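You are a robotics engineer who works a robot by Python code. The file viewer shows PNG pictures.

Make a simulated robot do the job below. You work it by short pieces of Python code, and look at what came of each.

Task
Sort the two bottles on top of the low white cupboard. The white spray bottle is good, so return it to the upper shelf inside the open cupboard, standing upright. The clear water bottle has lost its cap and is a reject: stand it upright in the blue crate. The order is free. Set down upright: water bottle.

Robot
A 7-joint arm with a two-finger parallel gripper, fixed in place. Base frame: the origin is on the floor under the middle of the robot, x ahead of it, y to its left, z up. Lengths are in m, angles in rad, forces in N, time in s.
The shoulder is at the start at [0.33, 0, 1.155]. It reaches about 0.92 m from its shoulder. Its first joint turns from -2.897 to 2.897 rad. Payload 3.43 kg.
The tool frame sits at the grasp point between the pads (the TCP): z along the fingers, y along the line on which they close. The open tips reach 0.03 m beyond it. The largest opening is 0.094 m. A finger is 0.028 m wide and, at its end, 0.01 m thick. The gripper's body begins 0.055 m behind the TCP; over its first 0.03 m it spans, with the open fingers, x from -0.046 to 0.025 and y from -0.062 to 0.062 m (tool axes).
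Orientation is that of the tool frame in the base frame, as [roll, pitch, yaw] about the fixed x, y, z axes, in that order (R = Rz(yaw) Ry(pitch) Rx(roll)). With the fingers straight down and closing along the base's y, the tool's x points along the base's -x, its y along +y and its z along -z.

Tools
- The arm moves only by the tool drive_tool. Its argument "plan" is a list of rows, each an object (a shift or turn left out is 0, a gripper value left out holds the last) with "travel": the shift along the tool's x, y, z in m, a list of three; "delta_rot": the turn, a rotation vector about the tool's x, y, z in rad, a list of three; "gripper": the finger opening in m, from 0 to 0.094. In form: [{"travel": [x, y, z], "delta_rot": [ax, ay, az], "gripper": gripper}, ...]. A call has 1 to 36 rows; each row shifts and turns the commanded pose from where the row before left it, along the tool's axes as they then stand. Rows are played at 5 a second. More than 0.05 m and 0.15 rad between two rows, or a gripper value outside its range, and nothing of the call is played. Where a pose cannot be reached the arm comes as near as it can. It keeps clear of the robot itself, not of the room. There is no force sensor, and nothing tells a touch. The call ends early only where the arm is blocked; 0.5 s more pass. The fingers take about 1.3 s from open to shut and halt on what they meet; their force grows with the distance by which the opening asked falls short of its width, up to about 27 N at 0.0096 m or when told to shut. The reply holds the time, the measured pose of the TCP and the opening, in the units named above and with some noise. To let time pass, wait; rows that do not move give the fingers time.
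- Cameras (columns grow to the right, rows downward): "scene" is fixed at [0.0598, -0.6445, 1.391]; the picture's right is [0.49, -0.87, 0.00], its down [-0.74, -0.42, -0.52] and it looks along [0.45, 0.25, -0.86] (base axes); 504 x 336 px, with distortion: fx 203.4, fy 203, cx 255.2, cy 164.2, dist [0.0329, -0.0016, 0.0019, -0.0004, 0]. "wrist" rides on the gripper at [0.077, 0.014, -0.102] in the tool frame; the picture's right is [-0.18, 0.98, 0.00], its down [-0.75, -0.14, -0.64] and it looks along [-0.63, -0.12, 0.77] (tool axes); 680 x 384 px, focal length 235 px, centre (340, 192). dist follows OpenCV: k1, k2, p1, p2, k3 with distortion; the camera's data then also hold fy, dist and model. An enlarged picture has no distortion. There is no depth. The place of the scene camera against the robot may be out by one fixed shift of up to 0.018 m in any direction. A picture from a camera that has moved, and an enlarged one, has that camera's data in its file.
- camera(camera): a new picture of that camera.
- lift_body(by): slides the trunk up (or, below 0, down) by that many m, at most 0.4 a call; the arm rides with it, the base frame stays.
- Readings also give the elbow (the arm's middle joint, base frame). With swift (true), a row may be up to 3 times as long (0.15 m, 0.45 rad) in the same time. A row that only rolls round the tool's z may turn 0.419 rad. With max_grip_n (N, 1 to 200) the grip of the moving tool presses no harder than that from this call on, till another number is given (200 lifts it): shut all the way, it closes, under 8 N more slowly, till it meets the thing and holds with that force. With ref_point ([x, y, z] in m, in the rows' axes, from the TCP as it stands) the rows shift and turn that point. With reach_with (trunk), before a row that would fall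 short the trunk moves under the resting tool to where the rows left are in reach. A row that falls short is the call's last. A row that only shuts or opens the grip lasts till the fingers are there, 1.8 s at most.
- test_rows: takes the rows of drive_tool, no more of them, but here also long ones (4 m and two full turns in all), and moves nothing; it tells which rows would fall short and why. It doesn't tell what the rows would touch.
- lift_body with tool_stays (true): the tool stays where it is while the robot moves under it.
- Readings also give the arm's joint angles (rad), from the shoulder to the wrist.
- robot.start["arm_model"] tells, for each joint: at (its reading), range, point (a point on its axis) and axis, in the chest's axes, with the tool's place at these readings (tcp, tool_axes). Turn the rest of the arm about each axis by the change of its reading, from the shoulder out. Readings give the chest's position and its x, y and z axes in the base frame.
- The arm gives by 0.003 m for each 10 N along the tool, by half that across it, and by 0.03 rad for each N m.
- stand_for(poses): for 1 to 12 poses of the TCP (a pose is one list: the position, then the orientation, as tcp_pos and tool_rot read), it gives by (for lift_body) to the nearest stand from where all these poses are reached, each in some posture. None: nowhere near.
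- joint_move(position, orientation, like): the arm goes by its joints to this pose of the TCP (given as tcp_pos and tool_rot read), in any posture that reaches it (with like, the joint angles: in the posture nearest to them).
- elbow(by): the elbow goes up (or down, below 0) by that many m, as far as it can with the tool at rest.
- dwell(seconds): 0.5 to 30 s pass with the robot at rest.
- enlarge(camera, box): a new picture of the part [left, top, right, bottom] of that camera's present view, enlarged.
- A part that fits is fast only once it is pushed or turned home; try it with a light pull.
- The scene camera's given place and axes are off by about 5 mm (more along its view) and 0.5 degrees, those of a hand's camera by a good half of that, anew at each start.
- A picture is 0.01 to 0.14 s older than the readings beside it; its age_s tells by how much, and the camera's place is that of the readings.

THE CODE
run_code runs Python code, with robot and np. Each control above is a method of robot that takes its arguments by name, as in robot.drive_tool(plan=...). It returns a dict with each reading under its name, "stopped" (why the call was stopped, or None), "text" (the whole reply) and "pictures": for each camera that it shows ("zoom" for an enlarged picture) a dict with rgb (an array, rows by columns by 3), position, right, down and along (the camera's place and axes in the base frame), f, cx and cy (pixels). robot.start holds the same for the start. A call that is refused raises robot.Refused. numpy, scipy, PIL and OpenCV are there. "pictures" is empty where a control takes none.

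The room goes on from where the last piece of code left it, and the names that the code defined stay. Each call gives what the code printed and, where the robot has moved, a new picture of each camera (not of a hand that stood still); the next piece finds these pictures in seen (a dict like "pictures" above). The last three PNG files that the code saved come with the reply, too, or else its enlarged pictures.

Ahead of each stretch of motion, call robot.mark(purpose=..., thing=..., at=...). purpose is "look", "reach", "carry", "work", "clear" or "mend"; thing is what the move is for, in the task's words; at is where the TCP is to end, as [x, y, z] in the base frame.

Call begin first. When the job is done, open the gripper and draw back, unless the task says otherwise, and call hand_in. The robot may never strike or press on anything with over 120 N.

Request:
begin()

```text
The code runs in /workdir/runs/start0.
time_s: 0.0
tcp_pos: [0.2514, -0.4014, 1.1582]
tool_rot: [3.14, -0.001, -3.142]
opening: 0.094
joint angles: [0.756, 1.911, 1.138, 2.133, 1.049, 1.728, 0.136]
elbow: [0.5562, -0.2633, 1.2927]
trunk travel left (down, up): [-0.35, 0.26]
chest position: [0.33, -0.0002, 1.1556]
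chest axes: [[1.0, 0.0, -0.0001], [0.0, 1.0, 0.0001], [0.0001, -0.0001, 1.0]]
at 0 s; pictures: scene, wrist
```

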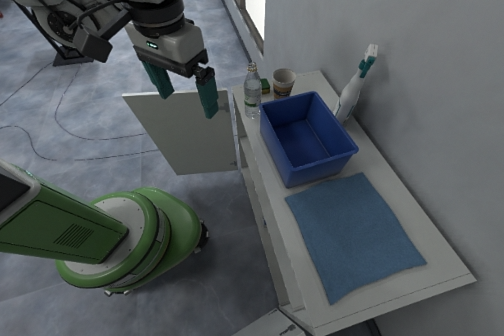

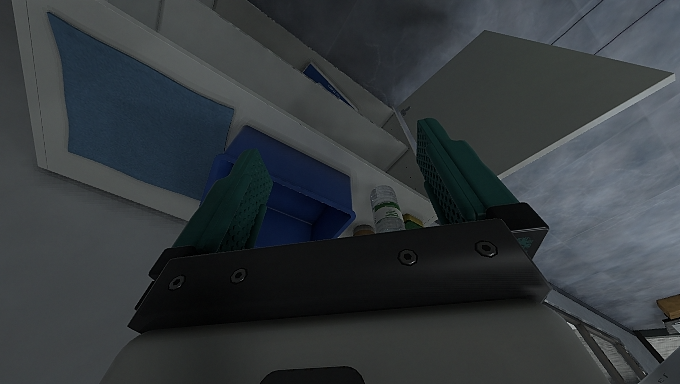

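```python
import json
from PIL import Image
s=robot.start
for k,v in s.items():
    if k!='pictures': print(k, v)
for c,p in s['pictures'].items():
    print(c,{k:(v if k!='rgb' else v.shape) for k,v in p.items()})
r=robot.enlarge(camera='scene',box=[210,20,410,170])
print(r['text'])
Z0=r['pictures']['zoom']
print({k:(v if k!='rgb' else v.shape) for k,v in Z0.items()})
```

```text
stopped None
text time_s: 0.0
tcp_pos: [0.2514, -0.4014, 1.1582]
tool_rot: [3.14, -0.001, -3.142]
opening: 0.094
joint angles: [0.756, 1.911, 1.138, 2.133, 1.049, 1.728, 0.136]
elbow: [0.5562, -0.2633, 1.2927]
trunk travel left (down, up): [-0.35, 0.26]
chest position: [0.33, -0.0002, 1.1556]
chest axes: [[1.0, 0.0, -0.0001], [0.0, 1.0, 0.0001], [0.0001, -0.0001, 1.0]]
time_s 0.0
tcp_pos [0.2514, -0.4014, 1.1582]
tool_rot [3.14, -0.001, -3.142]
opening 0.094
joint angles [0.756, 1.911, 1.138, 2.133, 1.049, 1.728, 0.136]
elbow [0.5562, -0.2633, 1.2927]
trunk travel left (down, up) [-0.35, 0.26]
chest position [0.33, -0.0002, 1.1556]
chest axes [[1.0, 0.0, -0.0001], [0.0, 1.0, 0.0001], [0.0001, -0.0001, 1.0]]
arm_model {'at': [0.75503, 1.91166, 1.13883, 2.13297, 1.04807, 1.72718, 0.13631], 'range': [[-2.86234, 2.86234], [-1.15192, 2.16421], [-2.56563, 2.56563], [0.03491, 2.56563], [-2.86234, 2.86234], [-2.00713, 2.00713], [-3.00197, 3.00197]], 'point': [[-0.0001, 0.0001, 0.1003], [-0.0001, 0.0001, 0.0003], [0.0762, -0.0718, 0.0375], [0.2273, -0.2607, 0.1391], [0.1316, -0.3067, 0.174], [-0.0786, -0.4007, 0.2088], [-0.0786, -0.4007, 0.1388]], 'axis': [[0.0001, -0.0001, -1.0], [-0.6854, -0.7282, 0.0], [0.6863, -0.6459, 0.3344], [-0.0658, -0.513, -0.8558], [-0.9787, -0.134, 0.1556], [0.1357, -0.9907, 0.0002], [0.0001, -0.0002, -1.0]], 'slides': [False, False, False, False, False, False, False], 'tcp':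 [-0.0786, -0.4007, 0.0038], 'tool_axes': [[-1.0, 0.0001, -0.0001], [0.0001, 1.0, -0.0002], [0.0001, -0.0002, -1.0]]}
scene {'position': array([ 0.0598, -0.6445,  1.391 ]), 'right': array([ 0.4916, -0.8708,  0.    ]), 'down': array([-0.7449, -0.4205, -0.5179]), 'along': array([ 0.451 ,  0.2546, -0.8554]), 'f': 203.4, 'cx': 255.2, 'cy': 164.2, 'fy': 203.0, 'dist': array([ 0.0329, -0.0016,  0.0019, -0.0004,  0.    ]), 'model': 'radial', 'age_s': 0.03, 'rgb': (336, 504, 3)}
wrist {'position': array([ 0.1746, -0.3866,  1.2595]), 'right': array([1.827e-01, 9.832e-01, 4.000e-04]), 'down': array([ 0.7542, -0.1404,  0.6415]), 'along': array([ 0.6307, -0.117 , -0.7672]), 'f': 235.1, 'cx': 340.0, 'cy': 192.0, 'age_s': 0.042, 'rgb': (384, 680, 3)}
2.24 times; it has an f, cx and cy of its own
{'position': array([ 0.0598, -0.6445,  1.391 ]), 'right': array([ 0.4916, -0.8708,  0.    ]), 'down': array([-0.7449, -0.4205, -0.5179]), 'along': array([ 0.451 ,  0.2546, -0.8554]), 'f': 454.6, 'cx': 132.2, 'cy': 318.7, 'age_s': 0.03, 'rgb': (332, 504, 3)}
at 0 s; pictures: 002_zoom.png
```

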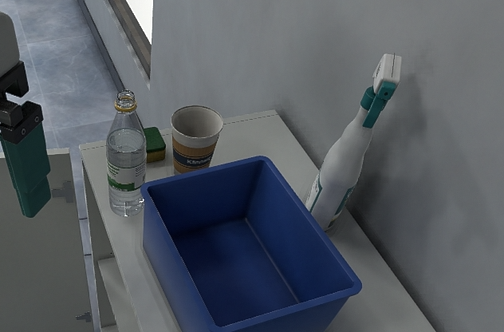

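```python
import cv2
P={}
def zoom(cam,box,name,scale=2):
    r=robot.enlarge(camera=cam,box=box)
    p=r['pictures']['zoom']; P[name]=p
    im=Image.fromarray(p['rgb']); im=im.resize((im.width*scale,im.height*scale),Image.LANCZOS); im.save(name+'.png')
    print(name,p['f'],p['cx'],p['cy'],p['rgb'].shape)
    return p
P['s0']=s['pictures']['scene'];P['w0']=s['pictures']['wrist']
zoom('scene',[310,35,400,135],'zspray')
zoom('scene',[220,52,310,132],'zwater')
im=Image.fromarray(P['s0']['rgb']).resize((1512,1008),Image.LANCZOS); im.save('s0.png')
```

```text
zspray 681.4 -77.9 428.9 (332, 504, 3)
zwater 849.1 211.1 466.0 (332, 504, 3)
at 0 s; pictures: zspray.png, zwater.png, s0.png
```

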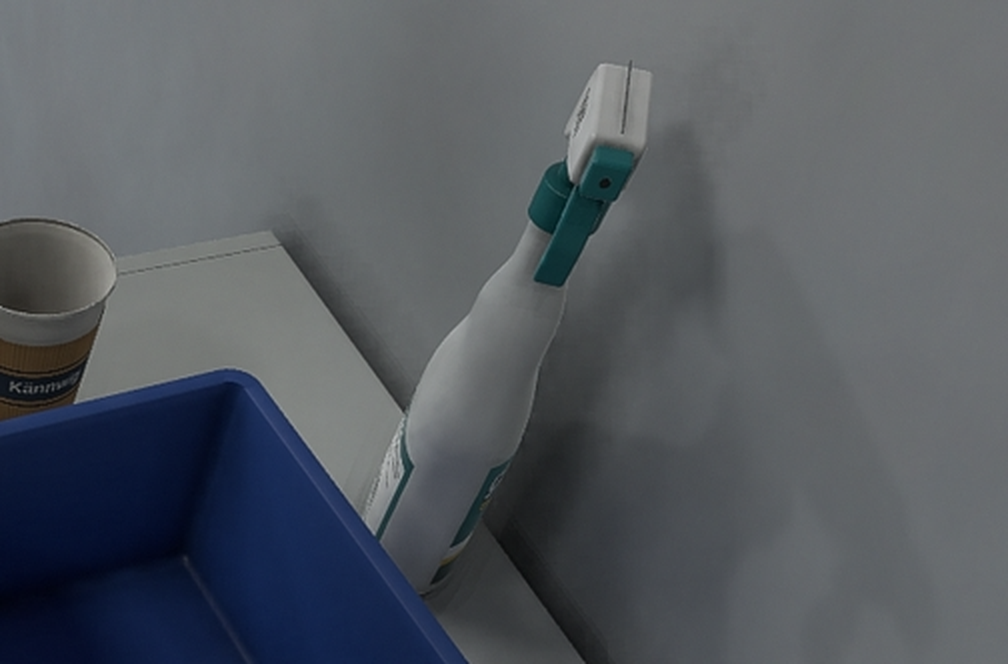

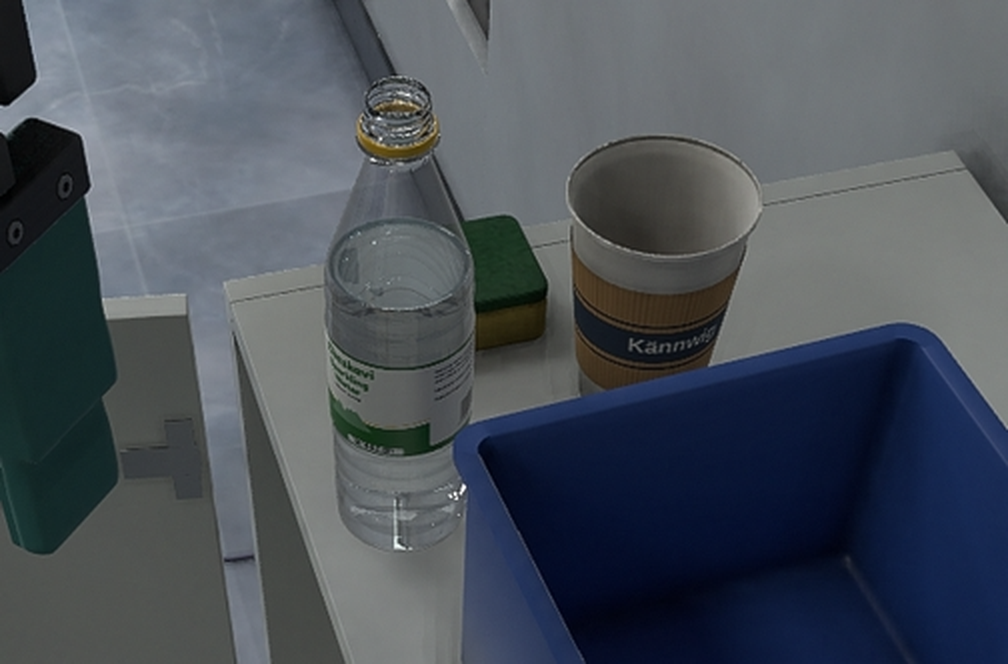

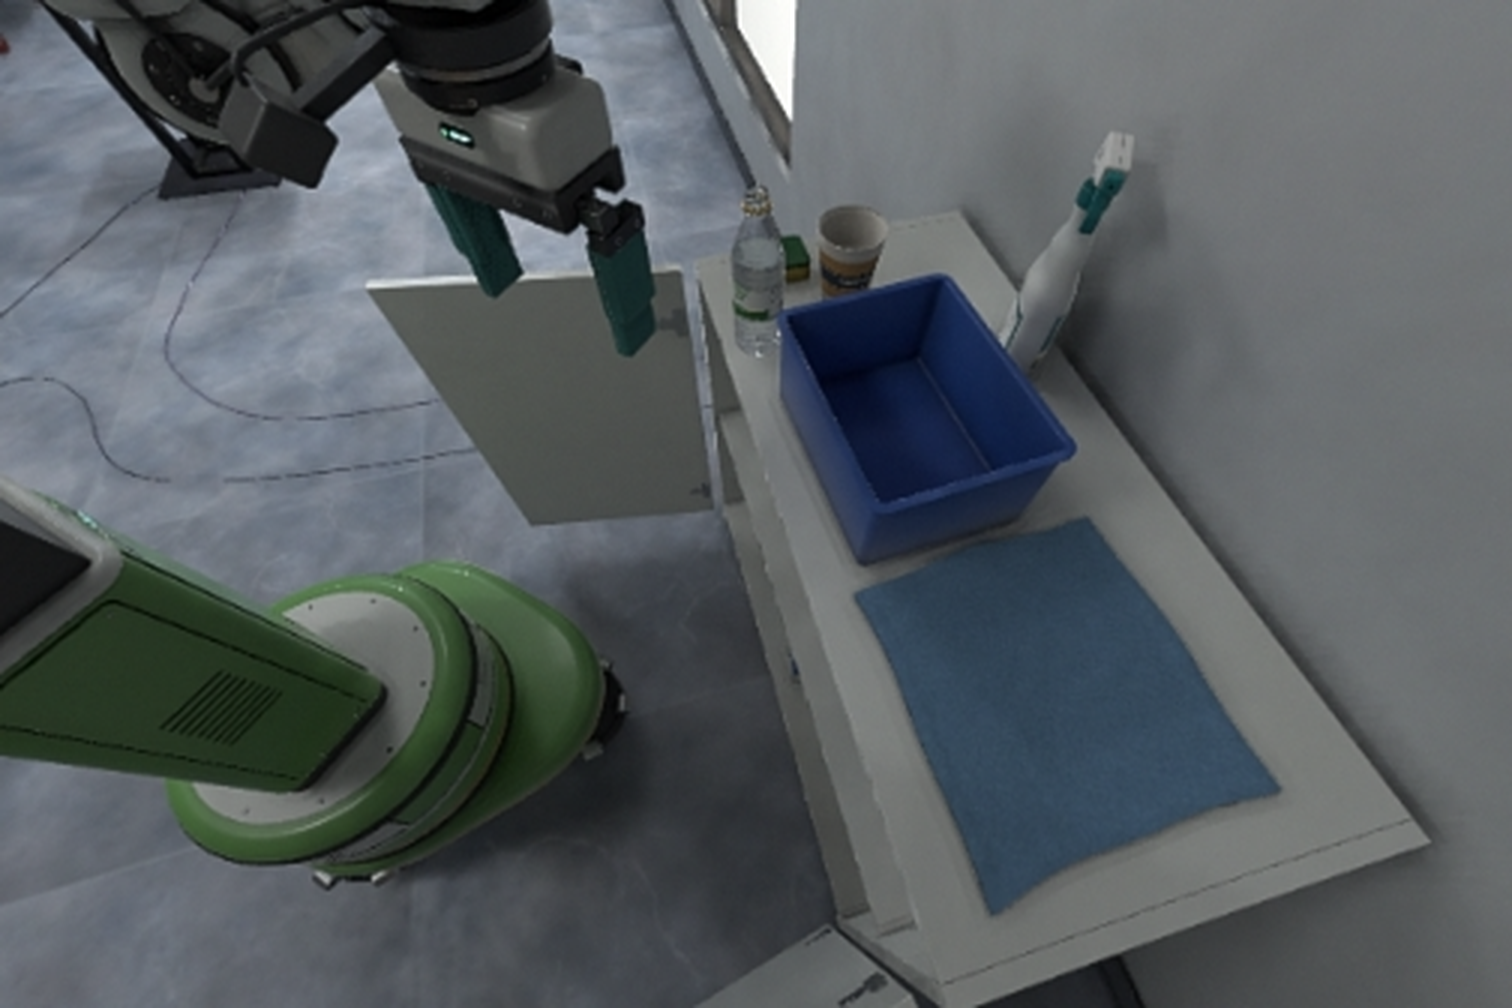

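```python
def bright(name,scale=2,g=0.6,box=None,out=None):
    a=P[name]['rgb'].astype(float)/255
    a=(np.clip(a/np.percentile(a,99.5),0,1)**g*255).astype(np.uint8)
    im=Image.fromarray(a)
    if box: im=im.crop(box)
    im=im.resize((im.width*scale,im.height*scale),Image.LANCZOS); im.save((out or name)+'.png')
bright('w0',2)
zoom('wrist',[230,0,480,141],'zw1');bright('zw1')
zoom('wrist',[220,110,470,251],'zw2');bright('zw2')
```

```text
zw1 639.5 299.2 522.2 (384, 680, 3)
zw2 639.5 326.4 223.3 (384, 680, 3)
at 0 s; pictures: w0.png, zw1.png, zw2.png
```

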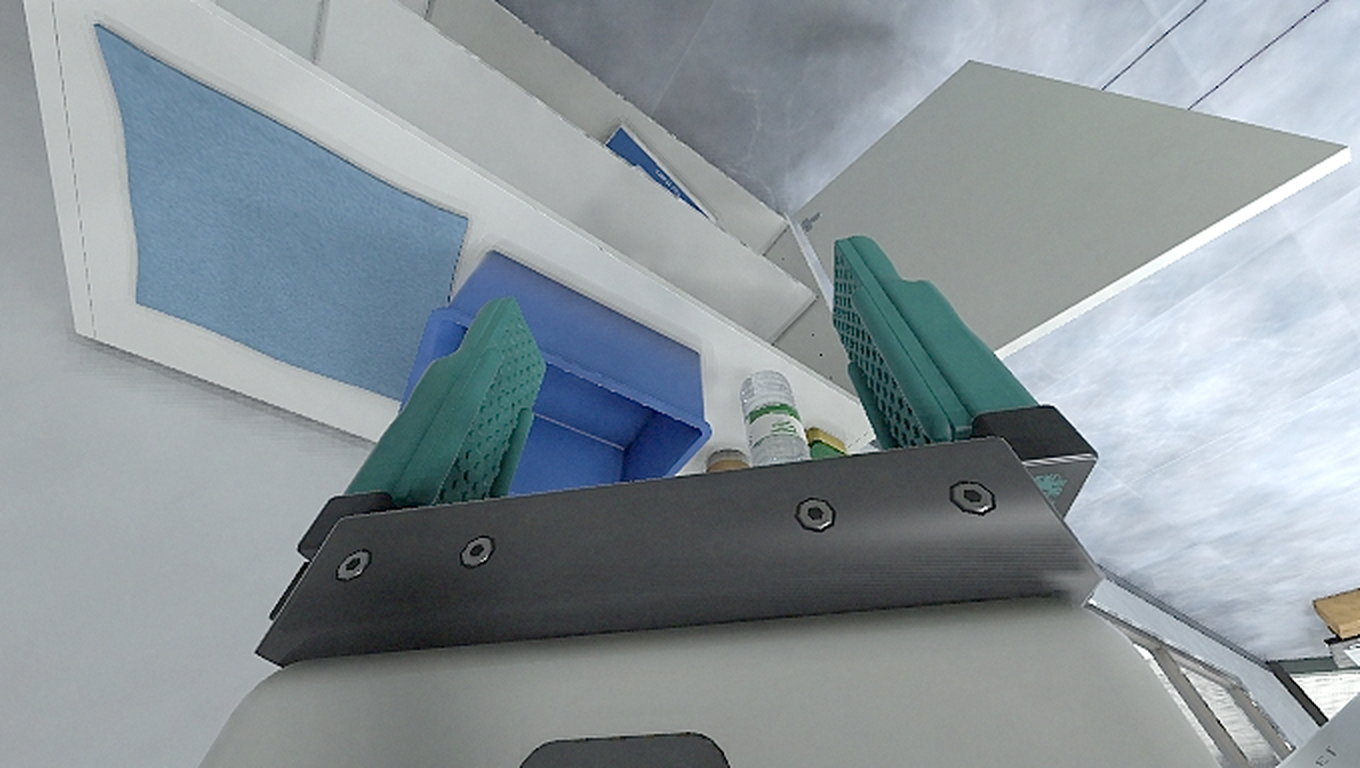

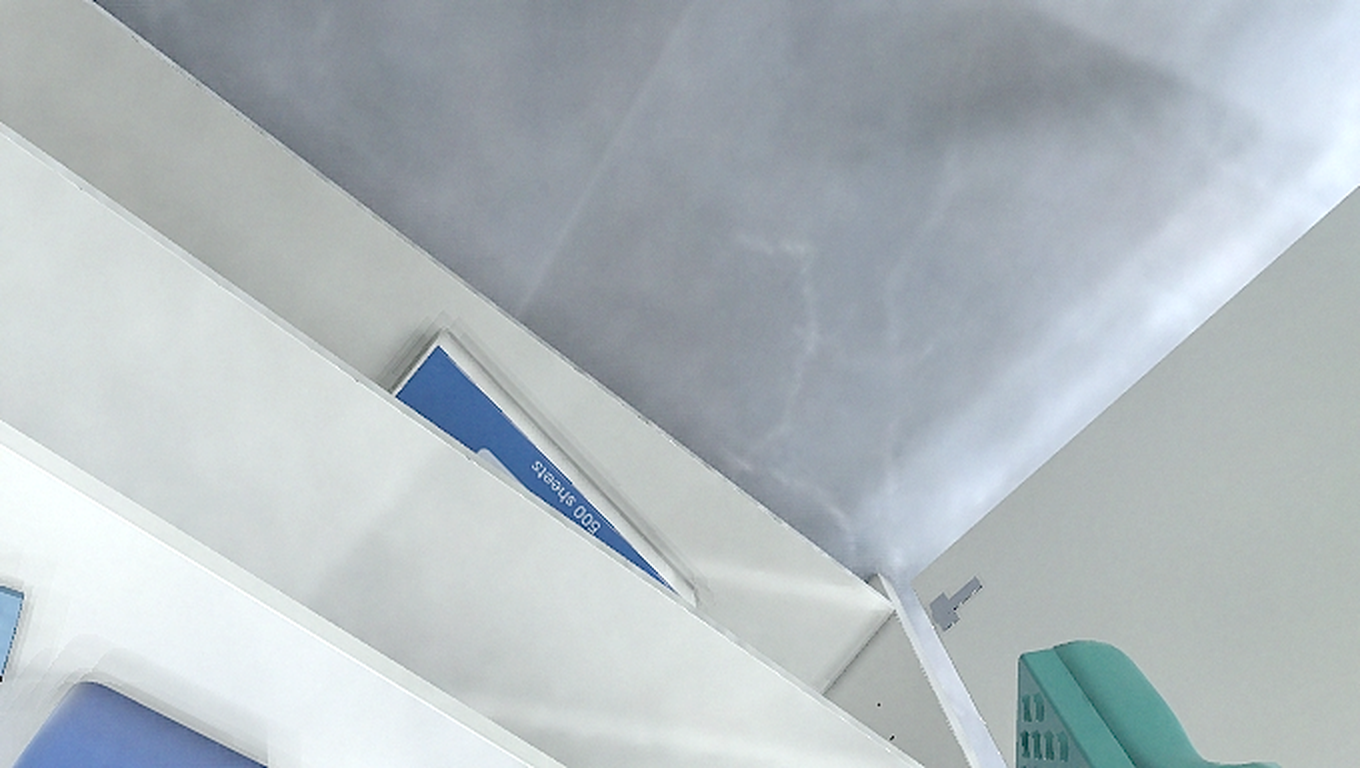

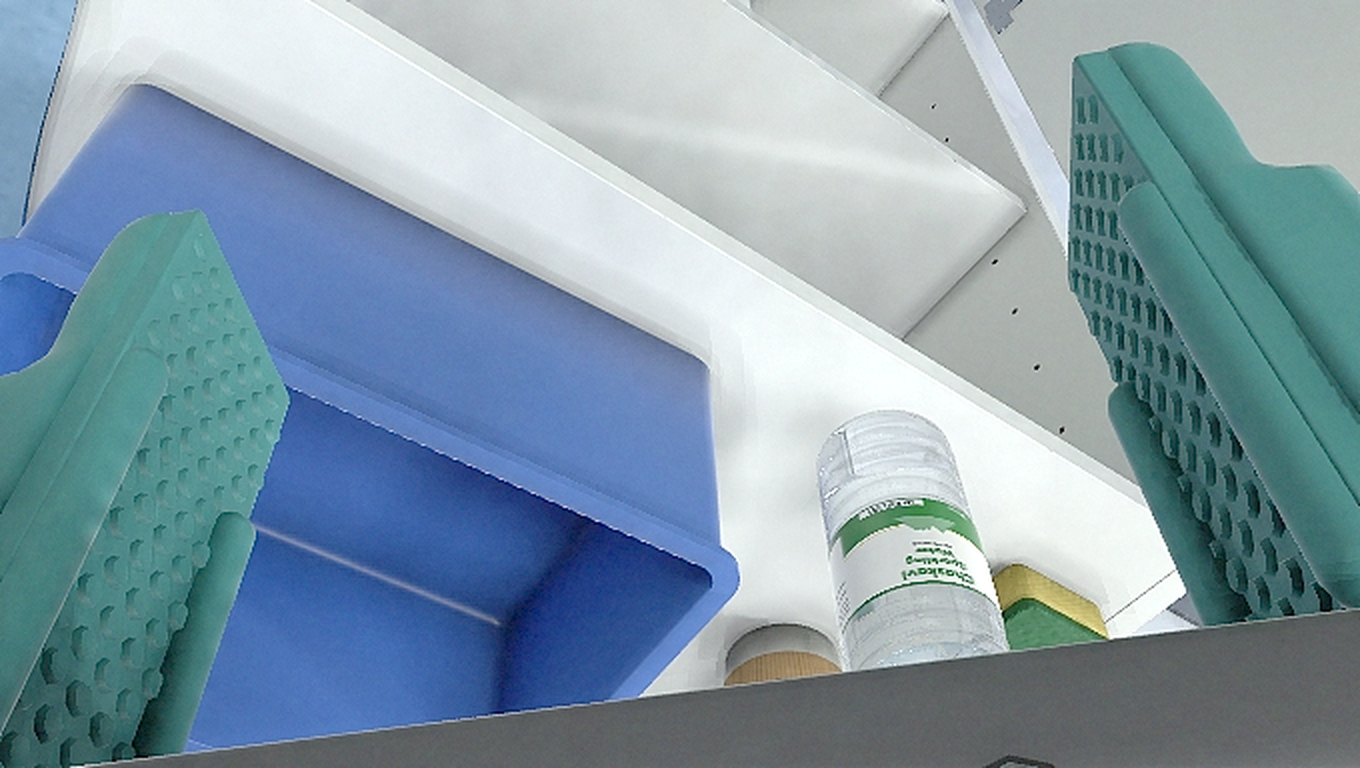

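```python
from scipy.spatial.transform import Rotation as Rot
np.set_printoptions(precision=4,suppress=True)
def ray(p,u,v,sc=1):
    if isinstance(p,str): p=P[p]
    u=(u+0.5)/sc-0.5; v=(v+0.5)/sc-0.5
    if 'dist' in p:
        K=np.array([[p['f'],0,p['cx']],[0,p['fy'],p['cy']],[0,0,1]])
        x,y=cv2.undistortPoints(np.array([[[u,v]]],float),K,np.array(p['dist']))[0,0]
    else: x=(u-p['cx'])/p['f']; y=(v-p['cy'])/p['f']
    d=x*p['right']+y*p['down']+p['along']
    return np.array(p['position']),d/np.linalg.norm(d)
def tri(*rs):
    A=np.zeros((3,3));b=np.zeros(3)
    for o,d in rs:
        M=np.eye(3)-np.outer(d,d);A+=M;b+=M@o
    X=np.linalg.solve(A,b)
    return X,np.array([np.linalg.norm(np.cross(X-o,d)) for o,d in rs])
def onz(r,z):
    o,d=r; return o+d*(z-o[2])/d[2]
def proj(p,X,sc=1):
    if isinstance(p,str): p=P[p]
    D=np.array(X)-p['position']; x=D@p['right']/(D@p['along']); y=D@p['down']/(D@p['along'])
    if 'dist' in p:
        K=np.array([[p['f'],0,p['cx']],[0,p['fy'],p['cy']],[0,0,1]])
        u,v=cv2.projectPoints(np.array([[x,y,1.0]]),np.zeros(3),np.zeros(3),K,np.array(p['dist']))[0][0,0]
    else: u=p['cx']+p['f']*x; v=p['cy']+p['f']*y
    return np.array([(u+.5)*sc-.5,(v+.5)*sc-.5])
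for n,a,b in [('cloth FL',(855,595),(467,219)),('cloth FR',(993,914),(95,24)),('cloth BR',(1280,790),(137,302)),('cup BR',(1430,842),(77,333)),('door top',(368,285),(1348,150)),('door bot',(531,525),(969,61)),('crate FR bot',(863,564),(492,251)),('crate FL top',(781,315),(711,432)),('shelf L',(718,413),(816,296))]:
    print(n,*tri(ray('s0',*a,3),ray('w0',*b,2)))
zoom('scene',[215,120,335,200],'zs2');bright('zs2')
zoom('scene',[230,240,380,336],'zs3');bright('zs3')
zoom('wrist',[0,0,250,141],'zw3');bright('zw3')
```

```text
cloth FL [ 0.2971 -0.6093  0.8294] [0.0003 0.0003]
cloth FR [ 0.1169 -0.8036  0.8346] [0.0016 0.0016]
cloth BR [ 0.3118 -0.9738  0.8389] [0. 0.]
cup BR [ 0.3324 -1.0754  0.8357] [0.0008 0.0008]
door top [0.3807 0.1515 0.8253] [0.0011 0.0011]
door bot [0.3738 0.1412 0.1681] [0.0033 0.0033]
crate FR bot [ 0.3321 -0.602   0.8263] [0.0008 0.0008]
crate FL top [ 0.4947 -0.4169  0.9441] [0.0018 0.0018]
shelf L [ 0.621  -0.2275  0.5266] [0.0004 0.0004]
zs2 843.1 170.5 183.3 (332, 504, 3)
zs3 693.8 85.2 -246.6 (332, 504, 3)
zw3 639.5 924.8 522.2 (384, 680, 3)
at 0 s; pictures: zs2.png, zs3.png, zw3.png
```

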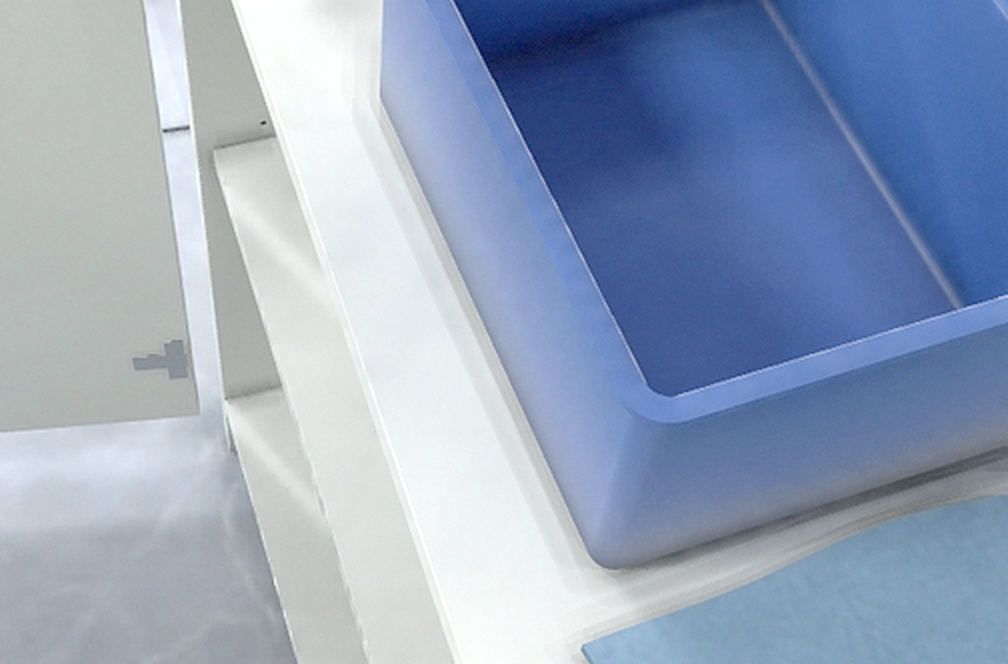

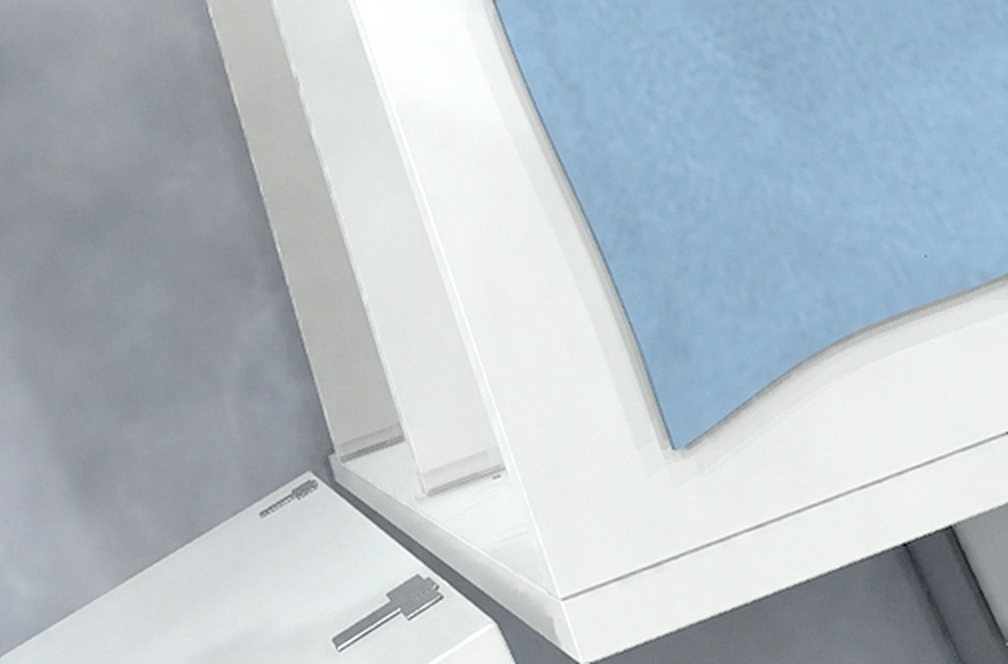

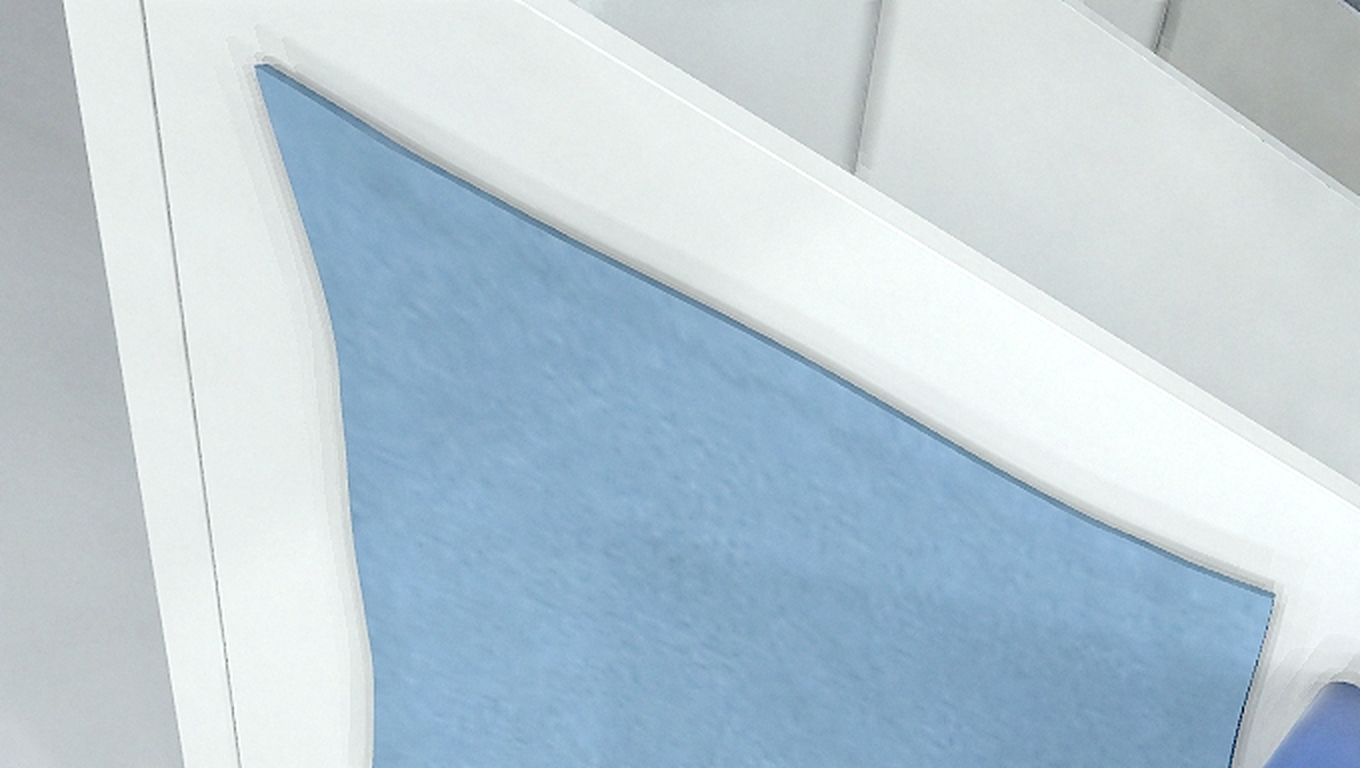

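```python
ZT=0.83
def T(*a): 
    X,e=tri(*a); return X,e
pts={
'top FL':onz(ray('zwater',224,283,2),ZT),
'top BL':onz(ray('zwater',954,152,2),ZT),
'top FR':onz(ray('zs3',584,662,2),ZT),
'top BR':onz(ray('s0',1430,842,3),ZT),
'front e1 w':onz(ray('zw3',523,0,2),ZT),
'front e2 w':onz(ray('zw3',1359,508,2),ZT),
'front e3 w':onz(ray('zw2',1145,513,2),ZT),
}
for k,v in pts.items(): print(k,v)
print('shelfL',T(ray('zs2',215,150,2),ray('zw2',1027,208,2)))
print('bottomL',T(ray('zs2',227,401,2),ray('zw1',895,612,2)))
print('clothFR',T(ray('zs3',676,450,2),ray('zw3',256,66,2)))
print('clothFL',T(ray('zs2',582,651,2),ray('zw3',1274,595,2)))
print('crate FL top inner',T(ray('zwater',478,443,2),ray('zw2',712,578,2)))
print('crate FR top inner',T(ray('zs2',662,396,2),ray('zw2',3,278,2)))
```

```text
top FL [ 0.6388 -0.203   0.83  ]
top BL [ 0.9205 -0.4851  0.83  ]
top FR [ 0.05   -0.7991  0.83  ]
top BR [ 0.3343 -1.0795  0.83  ]
front e1 w [ 0.1164 -0.7266  0.83  ]
front e2 w [ 0.2757 -0.5671  0.83  ]
front e3 w [ 0.6075 -0.2381  0.83  ]
shelfL (array([ 0.6464, -0.2153,  0.4864]), array([0.0014, 0.0014]))
bottomL (array([ 0.6399, -0.2083,  0.153 ]), array([0.004, 0.004]))
clothFR (array([ 0.1163, -0.8049,  0.8335]), array([0.0007, 0.0007]))
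clothFL (array([ 0.2974, -0.6089,  0.8265]), array([0.0006, 0.0006]))
crate FL top inner (array([ 0.4915, -0.425 ,  0.9465]), array([0.0019, 0.0019]))
crate FR top inner (array([ 0.332 , -0.6029,  0.9507]), array([0.0012, 0.0012]))
at 0 s; pictures: none, as the robot has not moved
```

```python
c=np.sqrt(.5)
RC=np.array([[c,c,0],[-c,c,0],[0,0,1.]])  # columns n,a,z
def C(p): return RC.T@np.array(p)
def B(p): return RC@np.array(p,float)
def onc(r,ax,val):
    o,d=C(r[0]),C(r[1]); return o+d*(val-o[ax])/d[ax]
for k,v in pts.items(): print(k,C(v))
for a in (0.285,0.29,0.295):
    print(a,'shelfL w',onc(ray('zw2',1027,208,2),1,a),'s',onc(ray('zs2',215,150,2),1,a))
    print(a,'botL w',onc(ray('zw1',895,612,2),1,a),'s',onc(ray('zs2',227,401,2),1,a))
for a in (-0.505,-0.51,-0.515):
    print(a,'shelfR s',onc(ray('zs3',428,497,2),1,a),'w',onc(ray('zw3',880,0,2),1,a),onc(ray('zw3',857,172,2),1,a))
    print(a,'botR s',onc(ray('zs3',343,460,2),1,a),'w',onc(ray('zw3',1158,52,2),1,a))
print('crate rim')
for n,(u,v) in dict(FL=(779,313),BL=(946,273),BR=(1077,450),FR=(876,512)).items(): print(n,C(onz(ray('s0',u,v,3),0.948)))
print('crate floor BL',C(onz(ray('zwater',848,558,2),0.835)), C(tri(ray('zwater',848,558,2),ray('zw2',500,625,2))[0]))
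print('water base front s',C(onz(ray('zwater',402,550,2),ZT)),'w',C(onz(ray('zw2',885,410,2),ZT)))
print('spray base s',C(onz(ray('zspray',428,596,2),ZT)))
print('cam',C(P['s0']['position']),C(P['w0']['position']))
print('door',C([0.3807,0.1515,0.825]))
```

```text
top FL [0.5952 0.3081 0.83  ]
top BL [0.9939 0.3079 0.83  ]
top FR [ 0.6004 -0.5297  0.83  ]
top BR [ 0.9997 -0.5269  0.83  ]
front e1 w [ 0.5961 -0.4315  0.83  ]
front e2 w [ 0.5959 -0.206   0.83  ]
front e3 w [0.5979 0.2612 0.83  ]
0.285 shelfL w [0.6006 0.285  0.5219] s [0.6054 0.285  0.5098]
0.285 botL w [0.5929 0.285  0.2083] s [0.5941 0.285  0.1829]
0.29 shelfL w [0.603  0.29   0.5134] s [0.6062 0.29   0.5035]
0.29 botL w [0.5951 0.29   0.1962] s [0.5948 0.29   0.1743]
0.295 shelfL w [0.6053 0.295  0.5049] s [0.607  0.295  0.4972]
0.295 botL w [0.5974 0.295  0.1841] s [0.5955 0.295  0.1656]
-0.505 shelfR s [ 0.5997 -0.505   0.5814] w [ 0.6509 -0.505   0.5157] [ 0.7292 -0.505   0.5127]
-0.505 botR s [ 0.5903 -0.505   0.2835] w [ 0.6877 -0.505   0.1891]
-0.51 shelfR s [ 0.6052 -0.51    0.5372] w [ 0.6545 -0.51    0.5053] [ 0.7339 -0.51    0.5022]
-0.51 botR s [ 0.5953 -0.51    0.223 ] w [ 0.6918 -0.51    0.1741]
-0.515 shelfR s [ 0.6108 -0.515   0.493 ] w [ 0.6581 -0.515   0.4948] [ 0.7386 -0.515   0.4917]
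-0.515 botR s [ 0.6003 -0.515   0.1625] w [ 0.6959 -0.515   0.159 ]
crate rim
FL [0.6409 0.052  0.948 ]
BL [0.8316 0.0621 0.948 ]
BR [ 0.8454 -0.1847  0.948 ]
FR [ 0.6529 -0.1967  0.948 ]
crate floor BL [0.8211 0.0468 0.835 ] [0.8253 0.0525 0.8319]
water base front s [0.6338 0.1089 0.83  ] w [0.6197 0.1234 0.83  ]
spray base s [ 0.94   -0.0105  0.83  ]
cam [ 0.498  -0.4134  1.391 ] [ 0.3968 -0.1499  1.2595]
door [0.1621 0.3763 0.825 ]
at 0 s; pictures: none, as the robot has not moved
```

```python
for z in (1.07,1.08,1.09,1.10,1.11,1.12):
    b=C(onz(ray('zspray',630,66,2),z));f=C(onz(ray('zspray',622,135,2),z))
    print(z,b,f,np.degrees(np.arctan2(*(f-b)[[1,0]])),np.linalg.norm(f-b),'collar',C(onz(ray('zspray',563,190,2),z-0.055)))
for z in (1.0,1.02,1.03,1.04,1.05,1.06):
    print('water top',z,C(onz(ray('zwater',398,95,2),z)), np.linalg.norm(onz(ray('zwater',365,95,2),z)-onz(ray('zwater',432,95,2),z)))
# water silhouettes: axis planes
def plane(name,p1,p2):
    o,d1=ray(name,*p1,2);_,d2=ray(name,*p2,2);n=np.cross(d1,d2);n/=np.linalg.norm(n);return C(o),C(n)
pl=[plane('zwater',(326,320),(337,500)),plane('zwater',(474,290),(468,425)),plane('zw2',(818,470),(845,660)),plane('zw2',(955,460),(1003,630))]
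for o,n in pl: print(o,n)
A=[];b=[]
c0=np.array([0.64,0.14,0.92])
for o,n in pl:
    sg=np.sign(n@(c0-o)); n=n*sg
    A.append([n[0],n[1],-1]); b.append(n@o-n[2]*0.92)
print(np.linalg.lstsq(np.array(A),np.array(b),rcond=None))
print('cup rim',[C(onz(ray('zwater',664,200,2),z)) for z in (0.92,0.94,0.96)], 'cup base w', C(onz(ray('zw2',780,625,2),ZT)))
print('sponge',C(onz(ray('zw2',1015,565,2),ZT)),C(onz(ray('zw2',1098,606,2),ZT)),C(onz(ray('zwater',545,338,2),ZT)))
zoom('scene',[345,38,395,88],'zhead');bright('zhead',g=0.8)
zoom('scene',[320,85,370,130],'zbase');bright('zbase',g=0.8)
```

```text
1.07 [0.9771 0.0635 1.07  ] [0.946  0.0197 1.07  ] -125.49155699077075 0.05372310224042081 collar [0.9726 0.0628 1.015 ]
1.08 [0.9622 0.0486 1.08  ] [0.932  0.0062 1.08  ] -125.49155699077072 0.05204948534819584 collar [0.96   0.0501 1.025 ]
1.09 [0.9473 0.0337 1.09  ] [ 0.918  -0.0073  1.09  ] -125.49155699077065 0.05037586845597074 collar [0.9474 0.0374 1.035 ]
1.1 [0.9324 0.0189 1.1   ] [ 0.9041 -0.0208  1.1   ] -125.49155699077072 0.04870225156374584 collar [0.9347 0.0248 1.045 ]
1.11 [0.9174 0.004  1.11  ] [ 0.8901 -0.0343  1.11  ] -125.49155699077059 0.04702863467152076 collar [0.9221 0.0121 1.055 ]
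1.12 [ 0.9025 -0.0108  1.12  ] [ 0.8762 -0.0478  1.12  ] -125.49155699077072 0.045355017779296014 collar [ 0.9095 -0.0006  1.065 ]
water top 1.0 [0.6531 0.1791 1.    ] 0.025710612336891963
water top 1.02 [0.6452 0.1488 1.02  ] 0.02439549150124529
water top 1.03 [0.6412 0.1336 1.03  ] 0.023737931083421992
water top 1.04 [0.6372 0.1185 1.04  ] 0.02308037066559868
water top 1.05 [0.6333 0.1033 1.05  ] 0.022422810247775263
water top 1.06 [0.6293 0.0882 1.06  ] 0.02176524982995206
[ 0.498  -0.4134  1.391 ] [-0.9798  0.1999 -0.0018]
[ 0.498  -0.4134  1.391 ] [-0.9503  0.3111  0.0116]
[ 0.3968 -0.1499  1.2595] [ 0.7099 -0.7043 -0.0059]
[ 0.3968 -0.1499  1.2595] [ 0.8149 -0.5796  0.0019]
(array([0.6431, 0.1437, 0.03  ]), array([0.]), np.int32(3), array([2.005 , 1.9468, 0.4359]))
cup rim [array([0.7773, 0.1949, 0.92  ]), array([0.7654, 0.1691, 0.94  ]), array([0.7535, 0.1432, 0.96  ])] cup base w [0.752  0.1702 0.83  ]
sponge [0.6558 0.2362 0.83  ] [0.6533 0.2899 0.83  ] [0.7382 0.2258 0.83  ]
zhead 1364.0 -505.9 836.7 (332, 504, 3)
zbase 1502.6 -405.9 583.3 (332, 504, 3)
at 0 s; pictures: zhead.png, zbase.png
```

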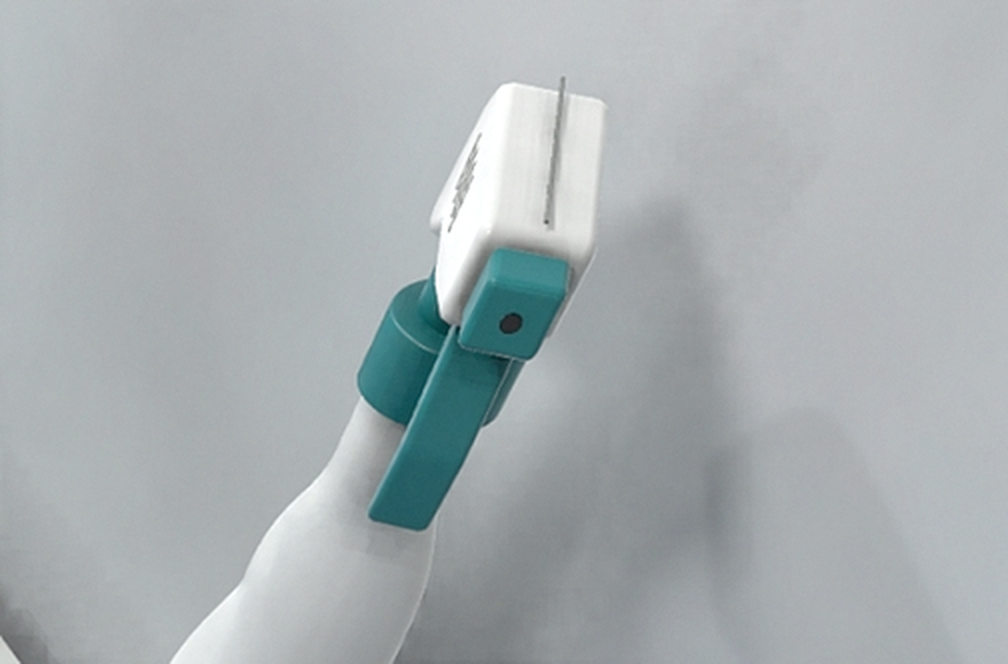

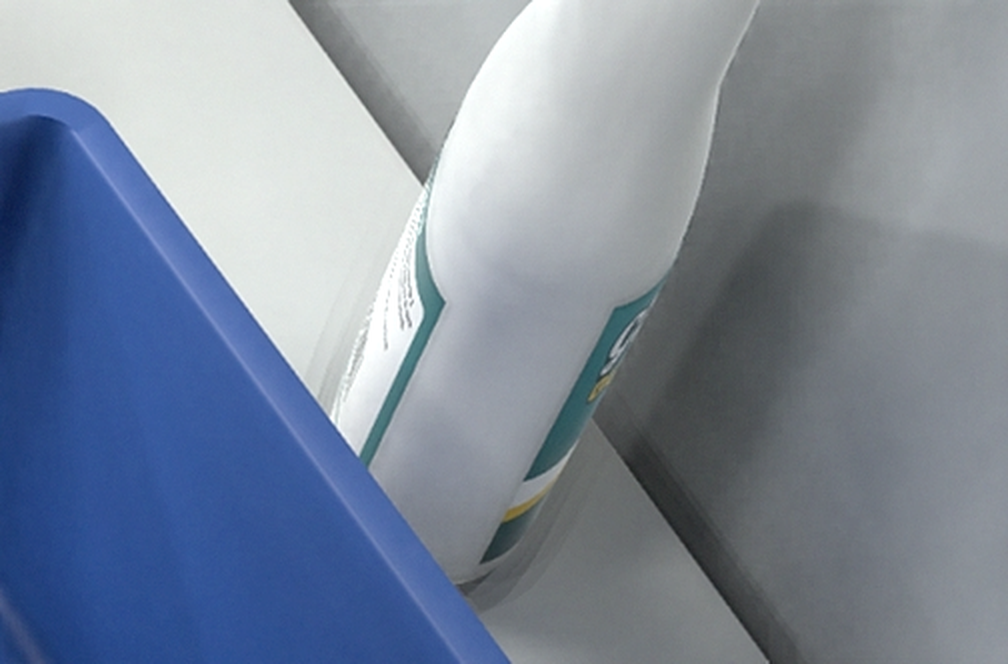

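```python
ax=np.array([0.945,0.035,0]); cam=C(P['s0']['position']); vd=ax-cam; vd[2]=0; vd/=np.linalg.norm(vd); sd=np.array([vd[1],-vd[0],0])
def onpl(r,p0,n):
    o,d=C(r[0]),C(r[1]); return o+d*((p0-o)@n)/(d@n)
def prof(name,l):
    for u,v in l:
        X=onpl(ray(name,u,v,2),ax,vd); print((u,v),'h %.3f side %.4f'%(X[2]-ZT,(X-ax)@sd))
print('left');prof('zspray',[(366,515),(385,460),(404,412),(420,375),(445,337),(468,316),(483,287),(510,260),(522,238),(529,220),(530,205),(548,170)])
print('right');prof('zspray',[(445,582),(480,520),(510,460),(528,425),(538,372),(555,335),(566,295),(597,232),(610,203)])
hd=np.radians(-125.5); f=np.array([np.cos(hd),np.sin(hd),0]); lat=np.array([-f[1],f[0],0])
print('head pts')
for n,(u,v) in dict(seam_b=(563,78),seam_f=(548,226),noz=(511,323),trigtip=(397,524)).items():
    r=ray('zhead',u,v,2)
    print(n,[(d,round(onpl(r,ax+f*d,f)[2]-ZT,3),round((onpl(r,ax+f*d,f)-ax)@lat,4)) for d in ((-0.03,-0.02,-0.01) if n=='seam_b' else (0.03,0.04,0.05,0.06))])
# wall: skirting foot
for uv in [(690,60),(740,165)]: print('skirt',C(onz(ray('s0',*uv,3),0.0)))
print('right door',C(onz(ray('zs3',308,471,2),0.16)),C(onz(ray('zs3',0,657,2),0.16)))
zoom('scene',[60,0,230,125],'zhand');bright('zhand')
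zoom('scene',[200,0,300,70],'zwall');bright('zwall')
```

```text
left
(366, 515) h 0.006 side -0.0200
(385, 460) h 0.045 side -0.0226
(404, 412) h 0.077 side -0.0236
(420, 375) h 0.100 side -0.0238
(445, 337) h 0.124 side -0.0202
(468, 316) h 0.138 side -0.0144
(483, 287) h 0.154 side -0.0136
(510, 260) h 0.170 side -0.0077
(522, 238) h 0.182 side -0.0071
(529, 220) h 0.190 side -0.0076
(530, 205) h 0.197 side -0.0099
(548, 170) h 0.213 side -0.0093
right
(445, 582) h -0.019 side 0.0349
(480, 520) h 0.029 side 0.0354
(510, 460) h 0.070 side 0.0342
(528, 425) h 0.093 side 0.0338
(538, 372) h 0.122 side 0.0261
(555, 335) h 0.142 side 0.0251
(566, 295) h 0.163 side 0.0212
(597, 232) h 0.194 side 0.0206
(610, 203) h 0.207 side 0.0198
head pts
seam_b [(-0.03, np.float64(0.248), np.float64(0.0072)), (-0.02, np.float64(0.252), np.float64(0.0055)), (-0.01, np.float64(0.257), np.float64(0.0038))]
seam_f [(0.03, np.float64(0.25), np.float64(0.0069)), (0.04, np.float64(0.255), np.float64(0.005)), (0.05, np.float64(0.26), np.float64(0.0032)), (0.06, np.float64(0.265), np.float64(0.0013))]
noz [(0.03, np.float64(0.23), np.float64(0.009)), (0.04, np.float64(0.235), np.float64(0.0071)), (0.05, np.float64(0.241), np.float64(0.0052)), (0.06, np.float64(0.247), np.float64(0.0033))]
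trigtip [(0.03, np.float64(0.183), np.float64(0.0067)), (0.04, np.float64(0.189), np.float64(0.0048)), (0.05, np.float64(0.196), np.float64(0.003)), (0.06, np.float64(0.202), np.float64(0.0011))]
skirt [1.0109 2.7346 0.    ]
skirt [1.0284 1.8795 0.    ]
right door [ 0.5737 -0.5146  0.16  ] [ 0.3353 -0.558   0.16  ]
zhand 546.8 540.2 435.3 (332, 504, 3)
zwall 989.2 276.9 787.9 (332, 504, 3)
at 0 s; pictures: zhand.png, zwall.png
```

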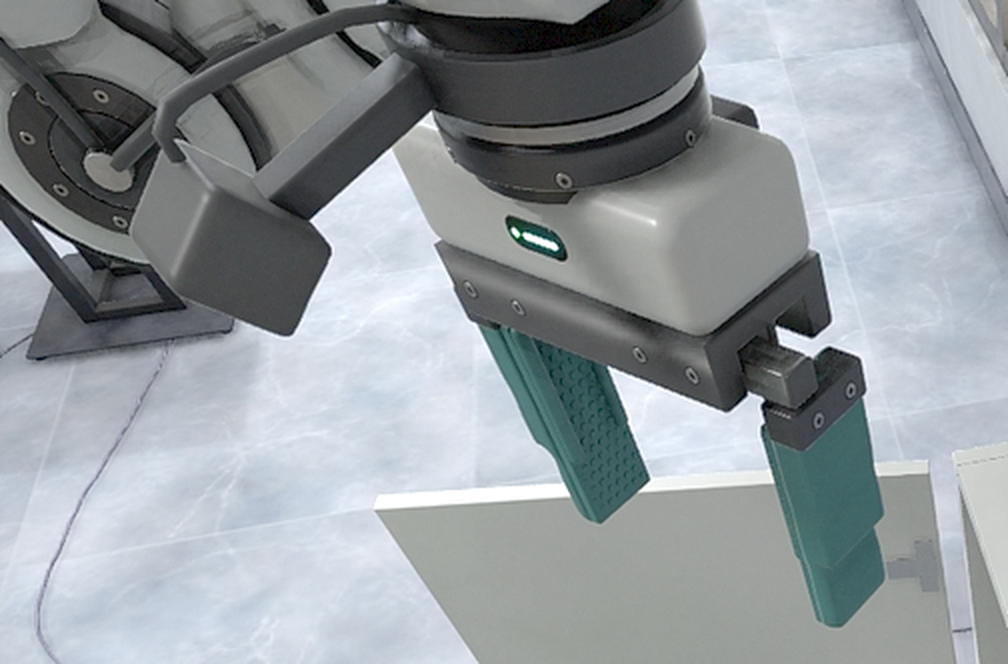

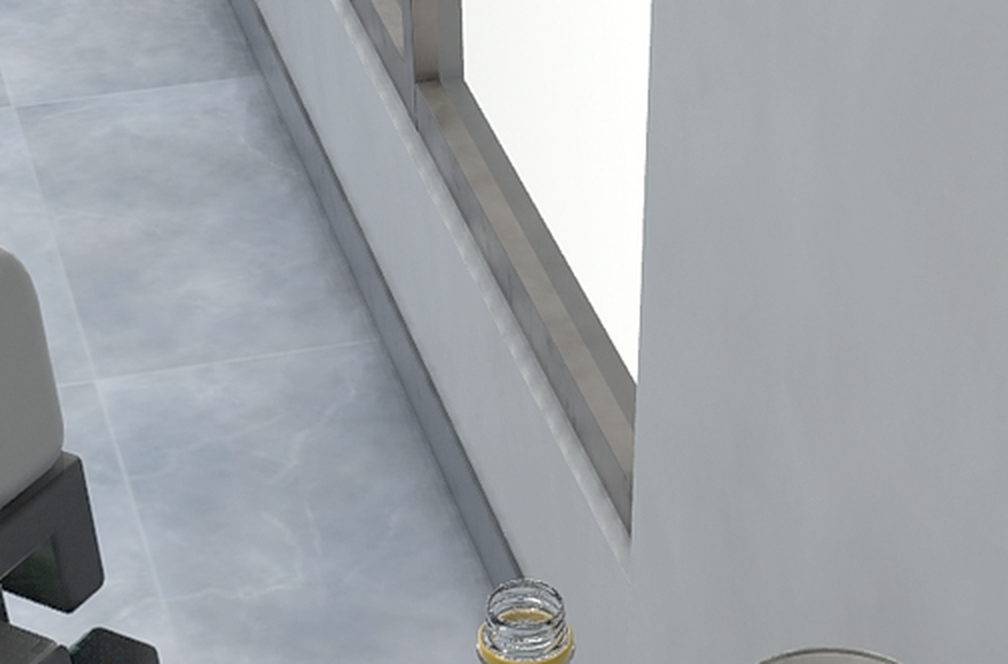

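```python
from PIL import ImageDraw
print('skirt R',[C(onz(ray('zs3',*uv,2),0.0)) for uv in [(906,546),(975,655)]])
print('skirt L',[C(onz(ray('zwall',*uv,2),0.0)) for uv in [(230,5),(490,585)]])
def Rrpy(r): return Rot.from_euler('xyz',r).as_matrix()
tp=np.array(s['tcp_pos']);tR=Rrpy(s['tool_rot'])
im=Image.open('zhand.png').convert('RGB');d=ImageDraw.Draw(im)
def dot(X,col='red',r=3):
    u,v=proj('zhand',tp+tR@np.array(X),2); d.ellipse([u-r,v-r,u+r,v+r],fill=col)
for x in (-.014,.014):
    for y in (-.047,.047,-.057,.057): dot([x,y,.03])
for x in (-.025,.025):
    for y in (-.062,.062): dot([x,y,-.055],'yellow')
for z in(-.11,-.135):
    for t in np.linspace(0,2*np.pi,30): dot([.04*np.cos(t),.04*np.sin(t),z],'lime',2)
cr=np.array([-.18,.98,0]);cd=np.array([-.75,-.14,-.64]);ca=np.array([-.63,-.12,.77]);cp=np.array([.077,.014,-.102])
dot(cp,'cyan',5)
for i in(-1,1):
    for j in(-1,1):
        for k in(0,1): dot(cp+cr*.021*i+cd*.021*j-ca*.023*k,'magenta')
im.save('ov.png')
am=s['arm_model'];Q0=np.array(am['at']);PT=np.array(am['point']);AX=np.array(am['axis']);RG=np.array(am['range'])
AX=AX/np.linalg.norm(AX,axis=1)[:,None]
def fk(q,zc=1.1556):
    R=np.eye(3);t=np.zeros(3);pts=[];axs=[]
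    for i in range(7):
        pts.append(R@PT[i]+t);axs.append(R@AX[i])
        Ri=Rot.from_rotvec(AX[i]*(q[i]-Q0[i])).as_matrix()
        t=R@(PT[i]-Ri@PT[i])+t;R=R@Ri
    o=np.array([.33,0,zc])
    return R@np.array(am['tcp'])+t+o,R@np.array(am['tool_axes']).T,np.array(pts)+o,np.array(axs)
print(fk(Q0)[0],fk(Q0)[2])
print(fk(np.zeros(7))[0],fk(np.zeros(7))[1],fk(np.zeros(7))[2],fk(np.zeros(7))[3])
```

```text
skirt R [array([ 1.0324, -0.7044,  0.    ]), array([ 1.0478, -0.7797,  0.    ])]
skirt L [array([1.0091, 3.3372, 0.    ]), array([1.0174, 1.7354, 0.    ])]
[ 0.2514 -0.4007  1.1594] [[ 0.3299  0.0001  1.2559]
 [ 0.3299  0.0001  1.1559]
 [ 0.4062 -0.0718  1.1931]
 [ 0.5573 -0.2607  1.2947]
 [ 0.4616 -0.3067  1.3296]
 [ 0.2514 -0.4007  1.3644]
 [ 0.2514 -0.4007  1.2944]]
[ 0.3298 -0.0646  0.251 ] [[-1.      0.0001  0.0001]
 [ 0.0001  1.     -0.0001]
 [-0.0001 -0.0001 -1.    ]] [[ 0.3299  0.0001  1.2559]
 [ 0.3299  0.0001  1.1559]
 [ 0.3299  0.      1.0447]
 [ 0.3674 -0.      0.785 ]
 [ 0.3298 -0.      0.6797]
 [ 0.3298 -0.0647  0.456 ]
 [ 0.3298 -0.0646  0.386 ]] [[ 0.0001 -0.0001 -1.    ]
 [-0.0001 -1.      0.0001]
 [ 0.0001 -0.0001 -1.    ]
 [-0.0001 -1.      0.    ]
 [ 0.0001 -0.     -1.    ]
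 [-0.0002 -1.      0.    ]
 [ 0.0001 -0.0001 -1.    ]]
at 0 s; pictures: ov.png
```

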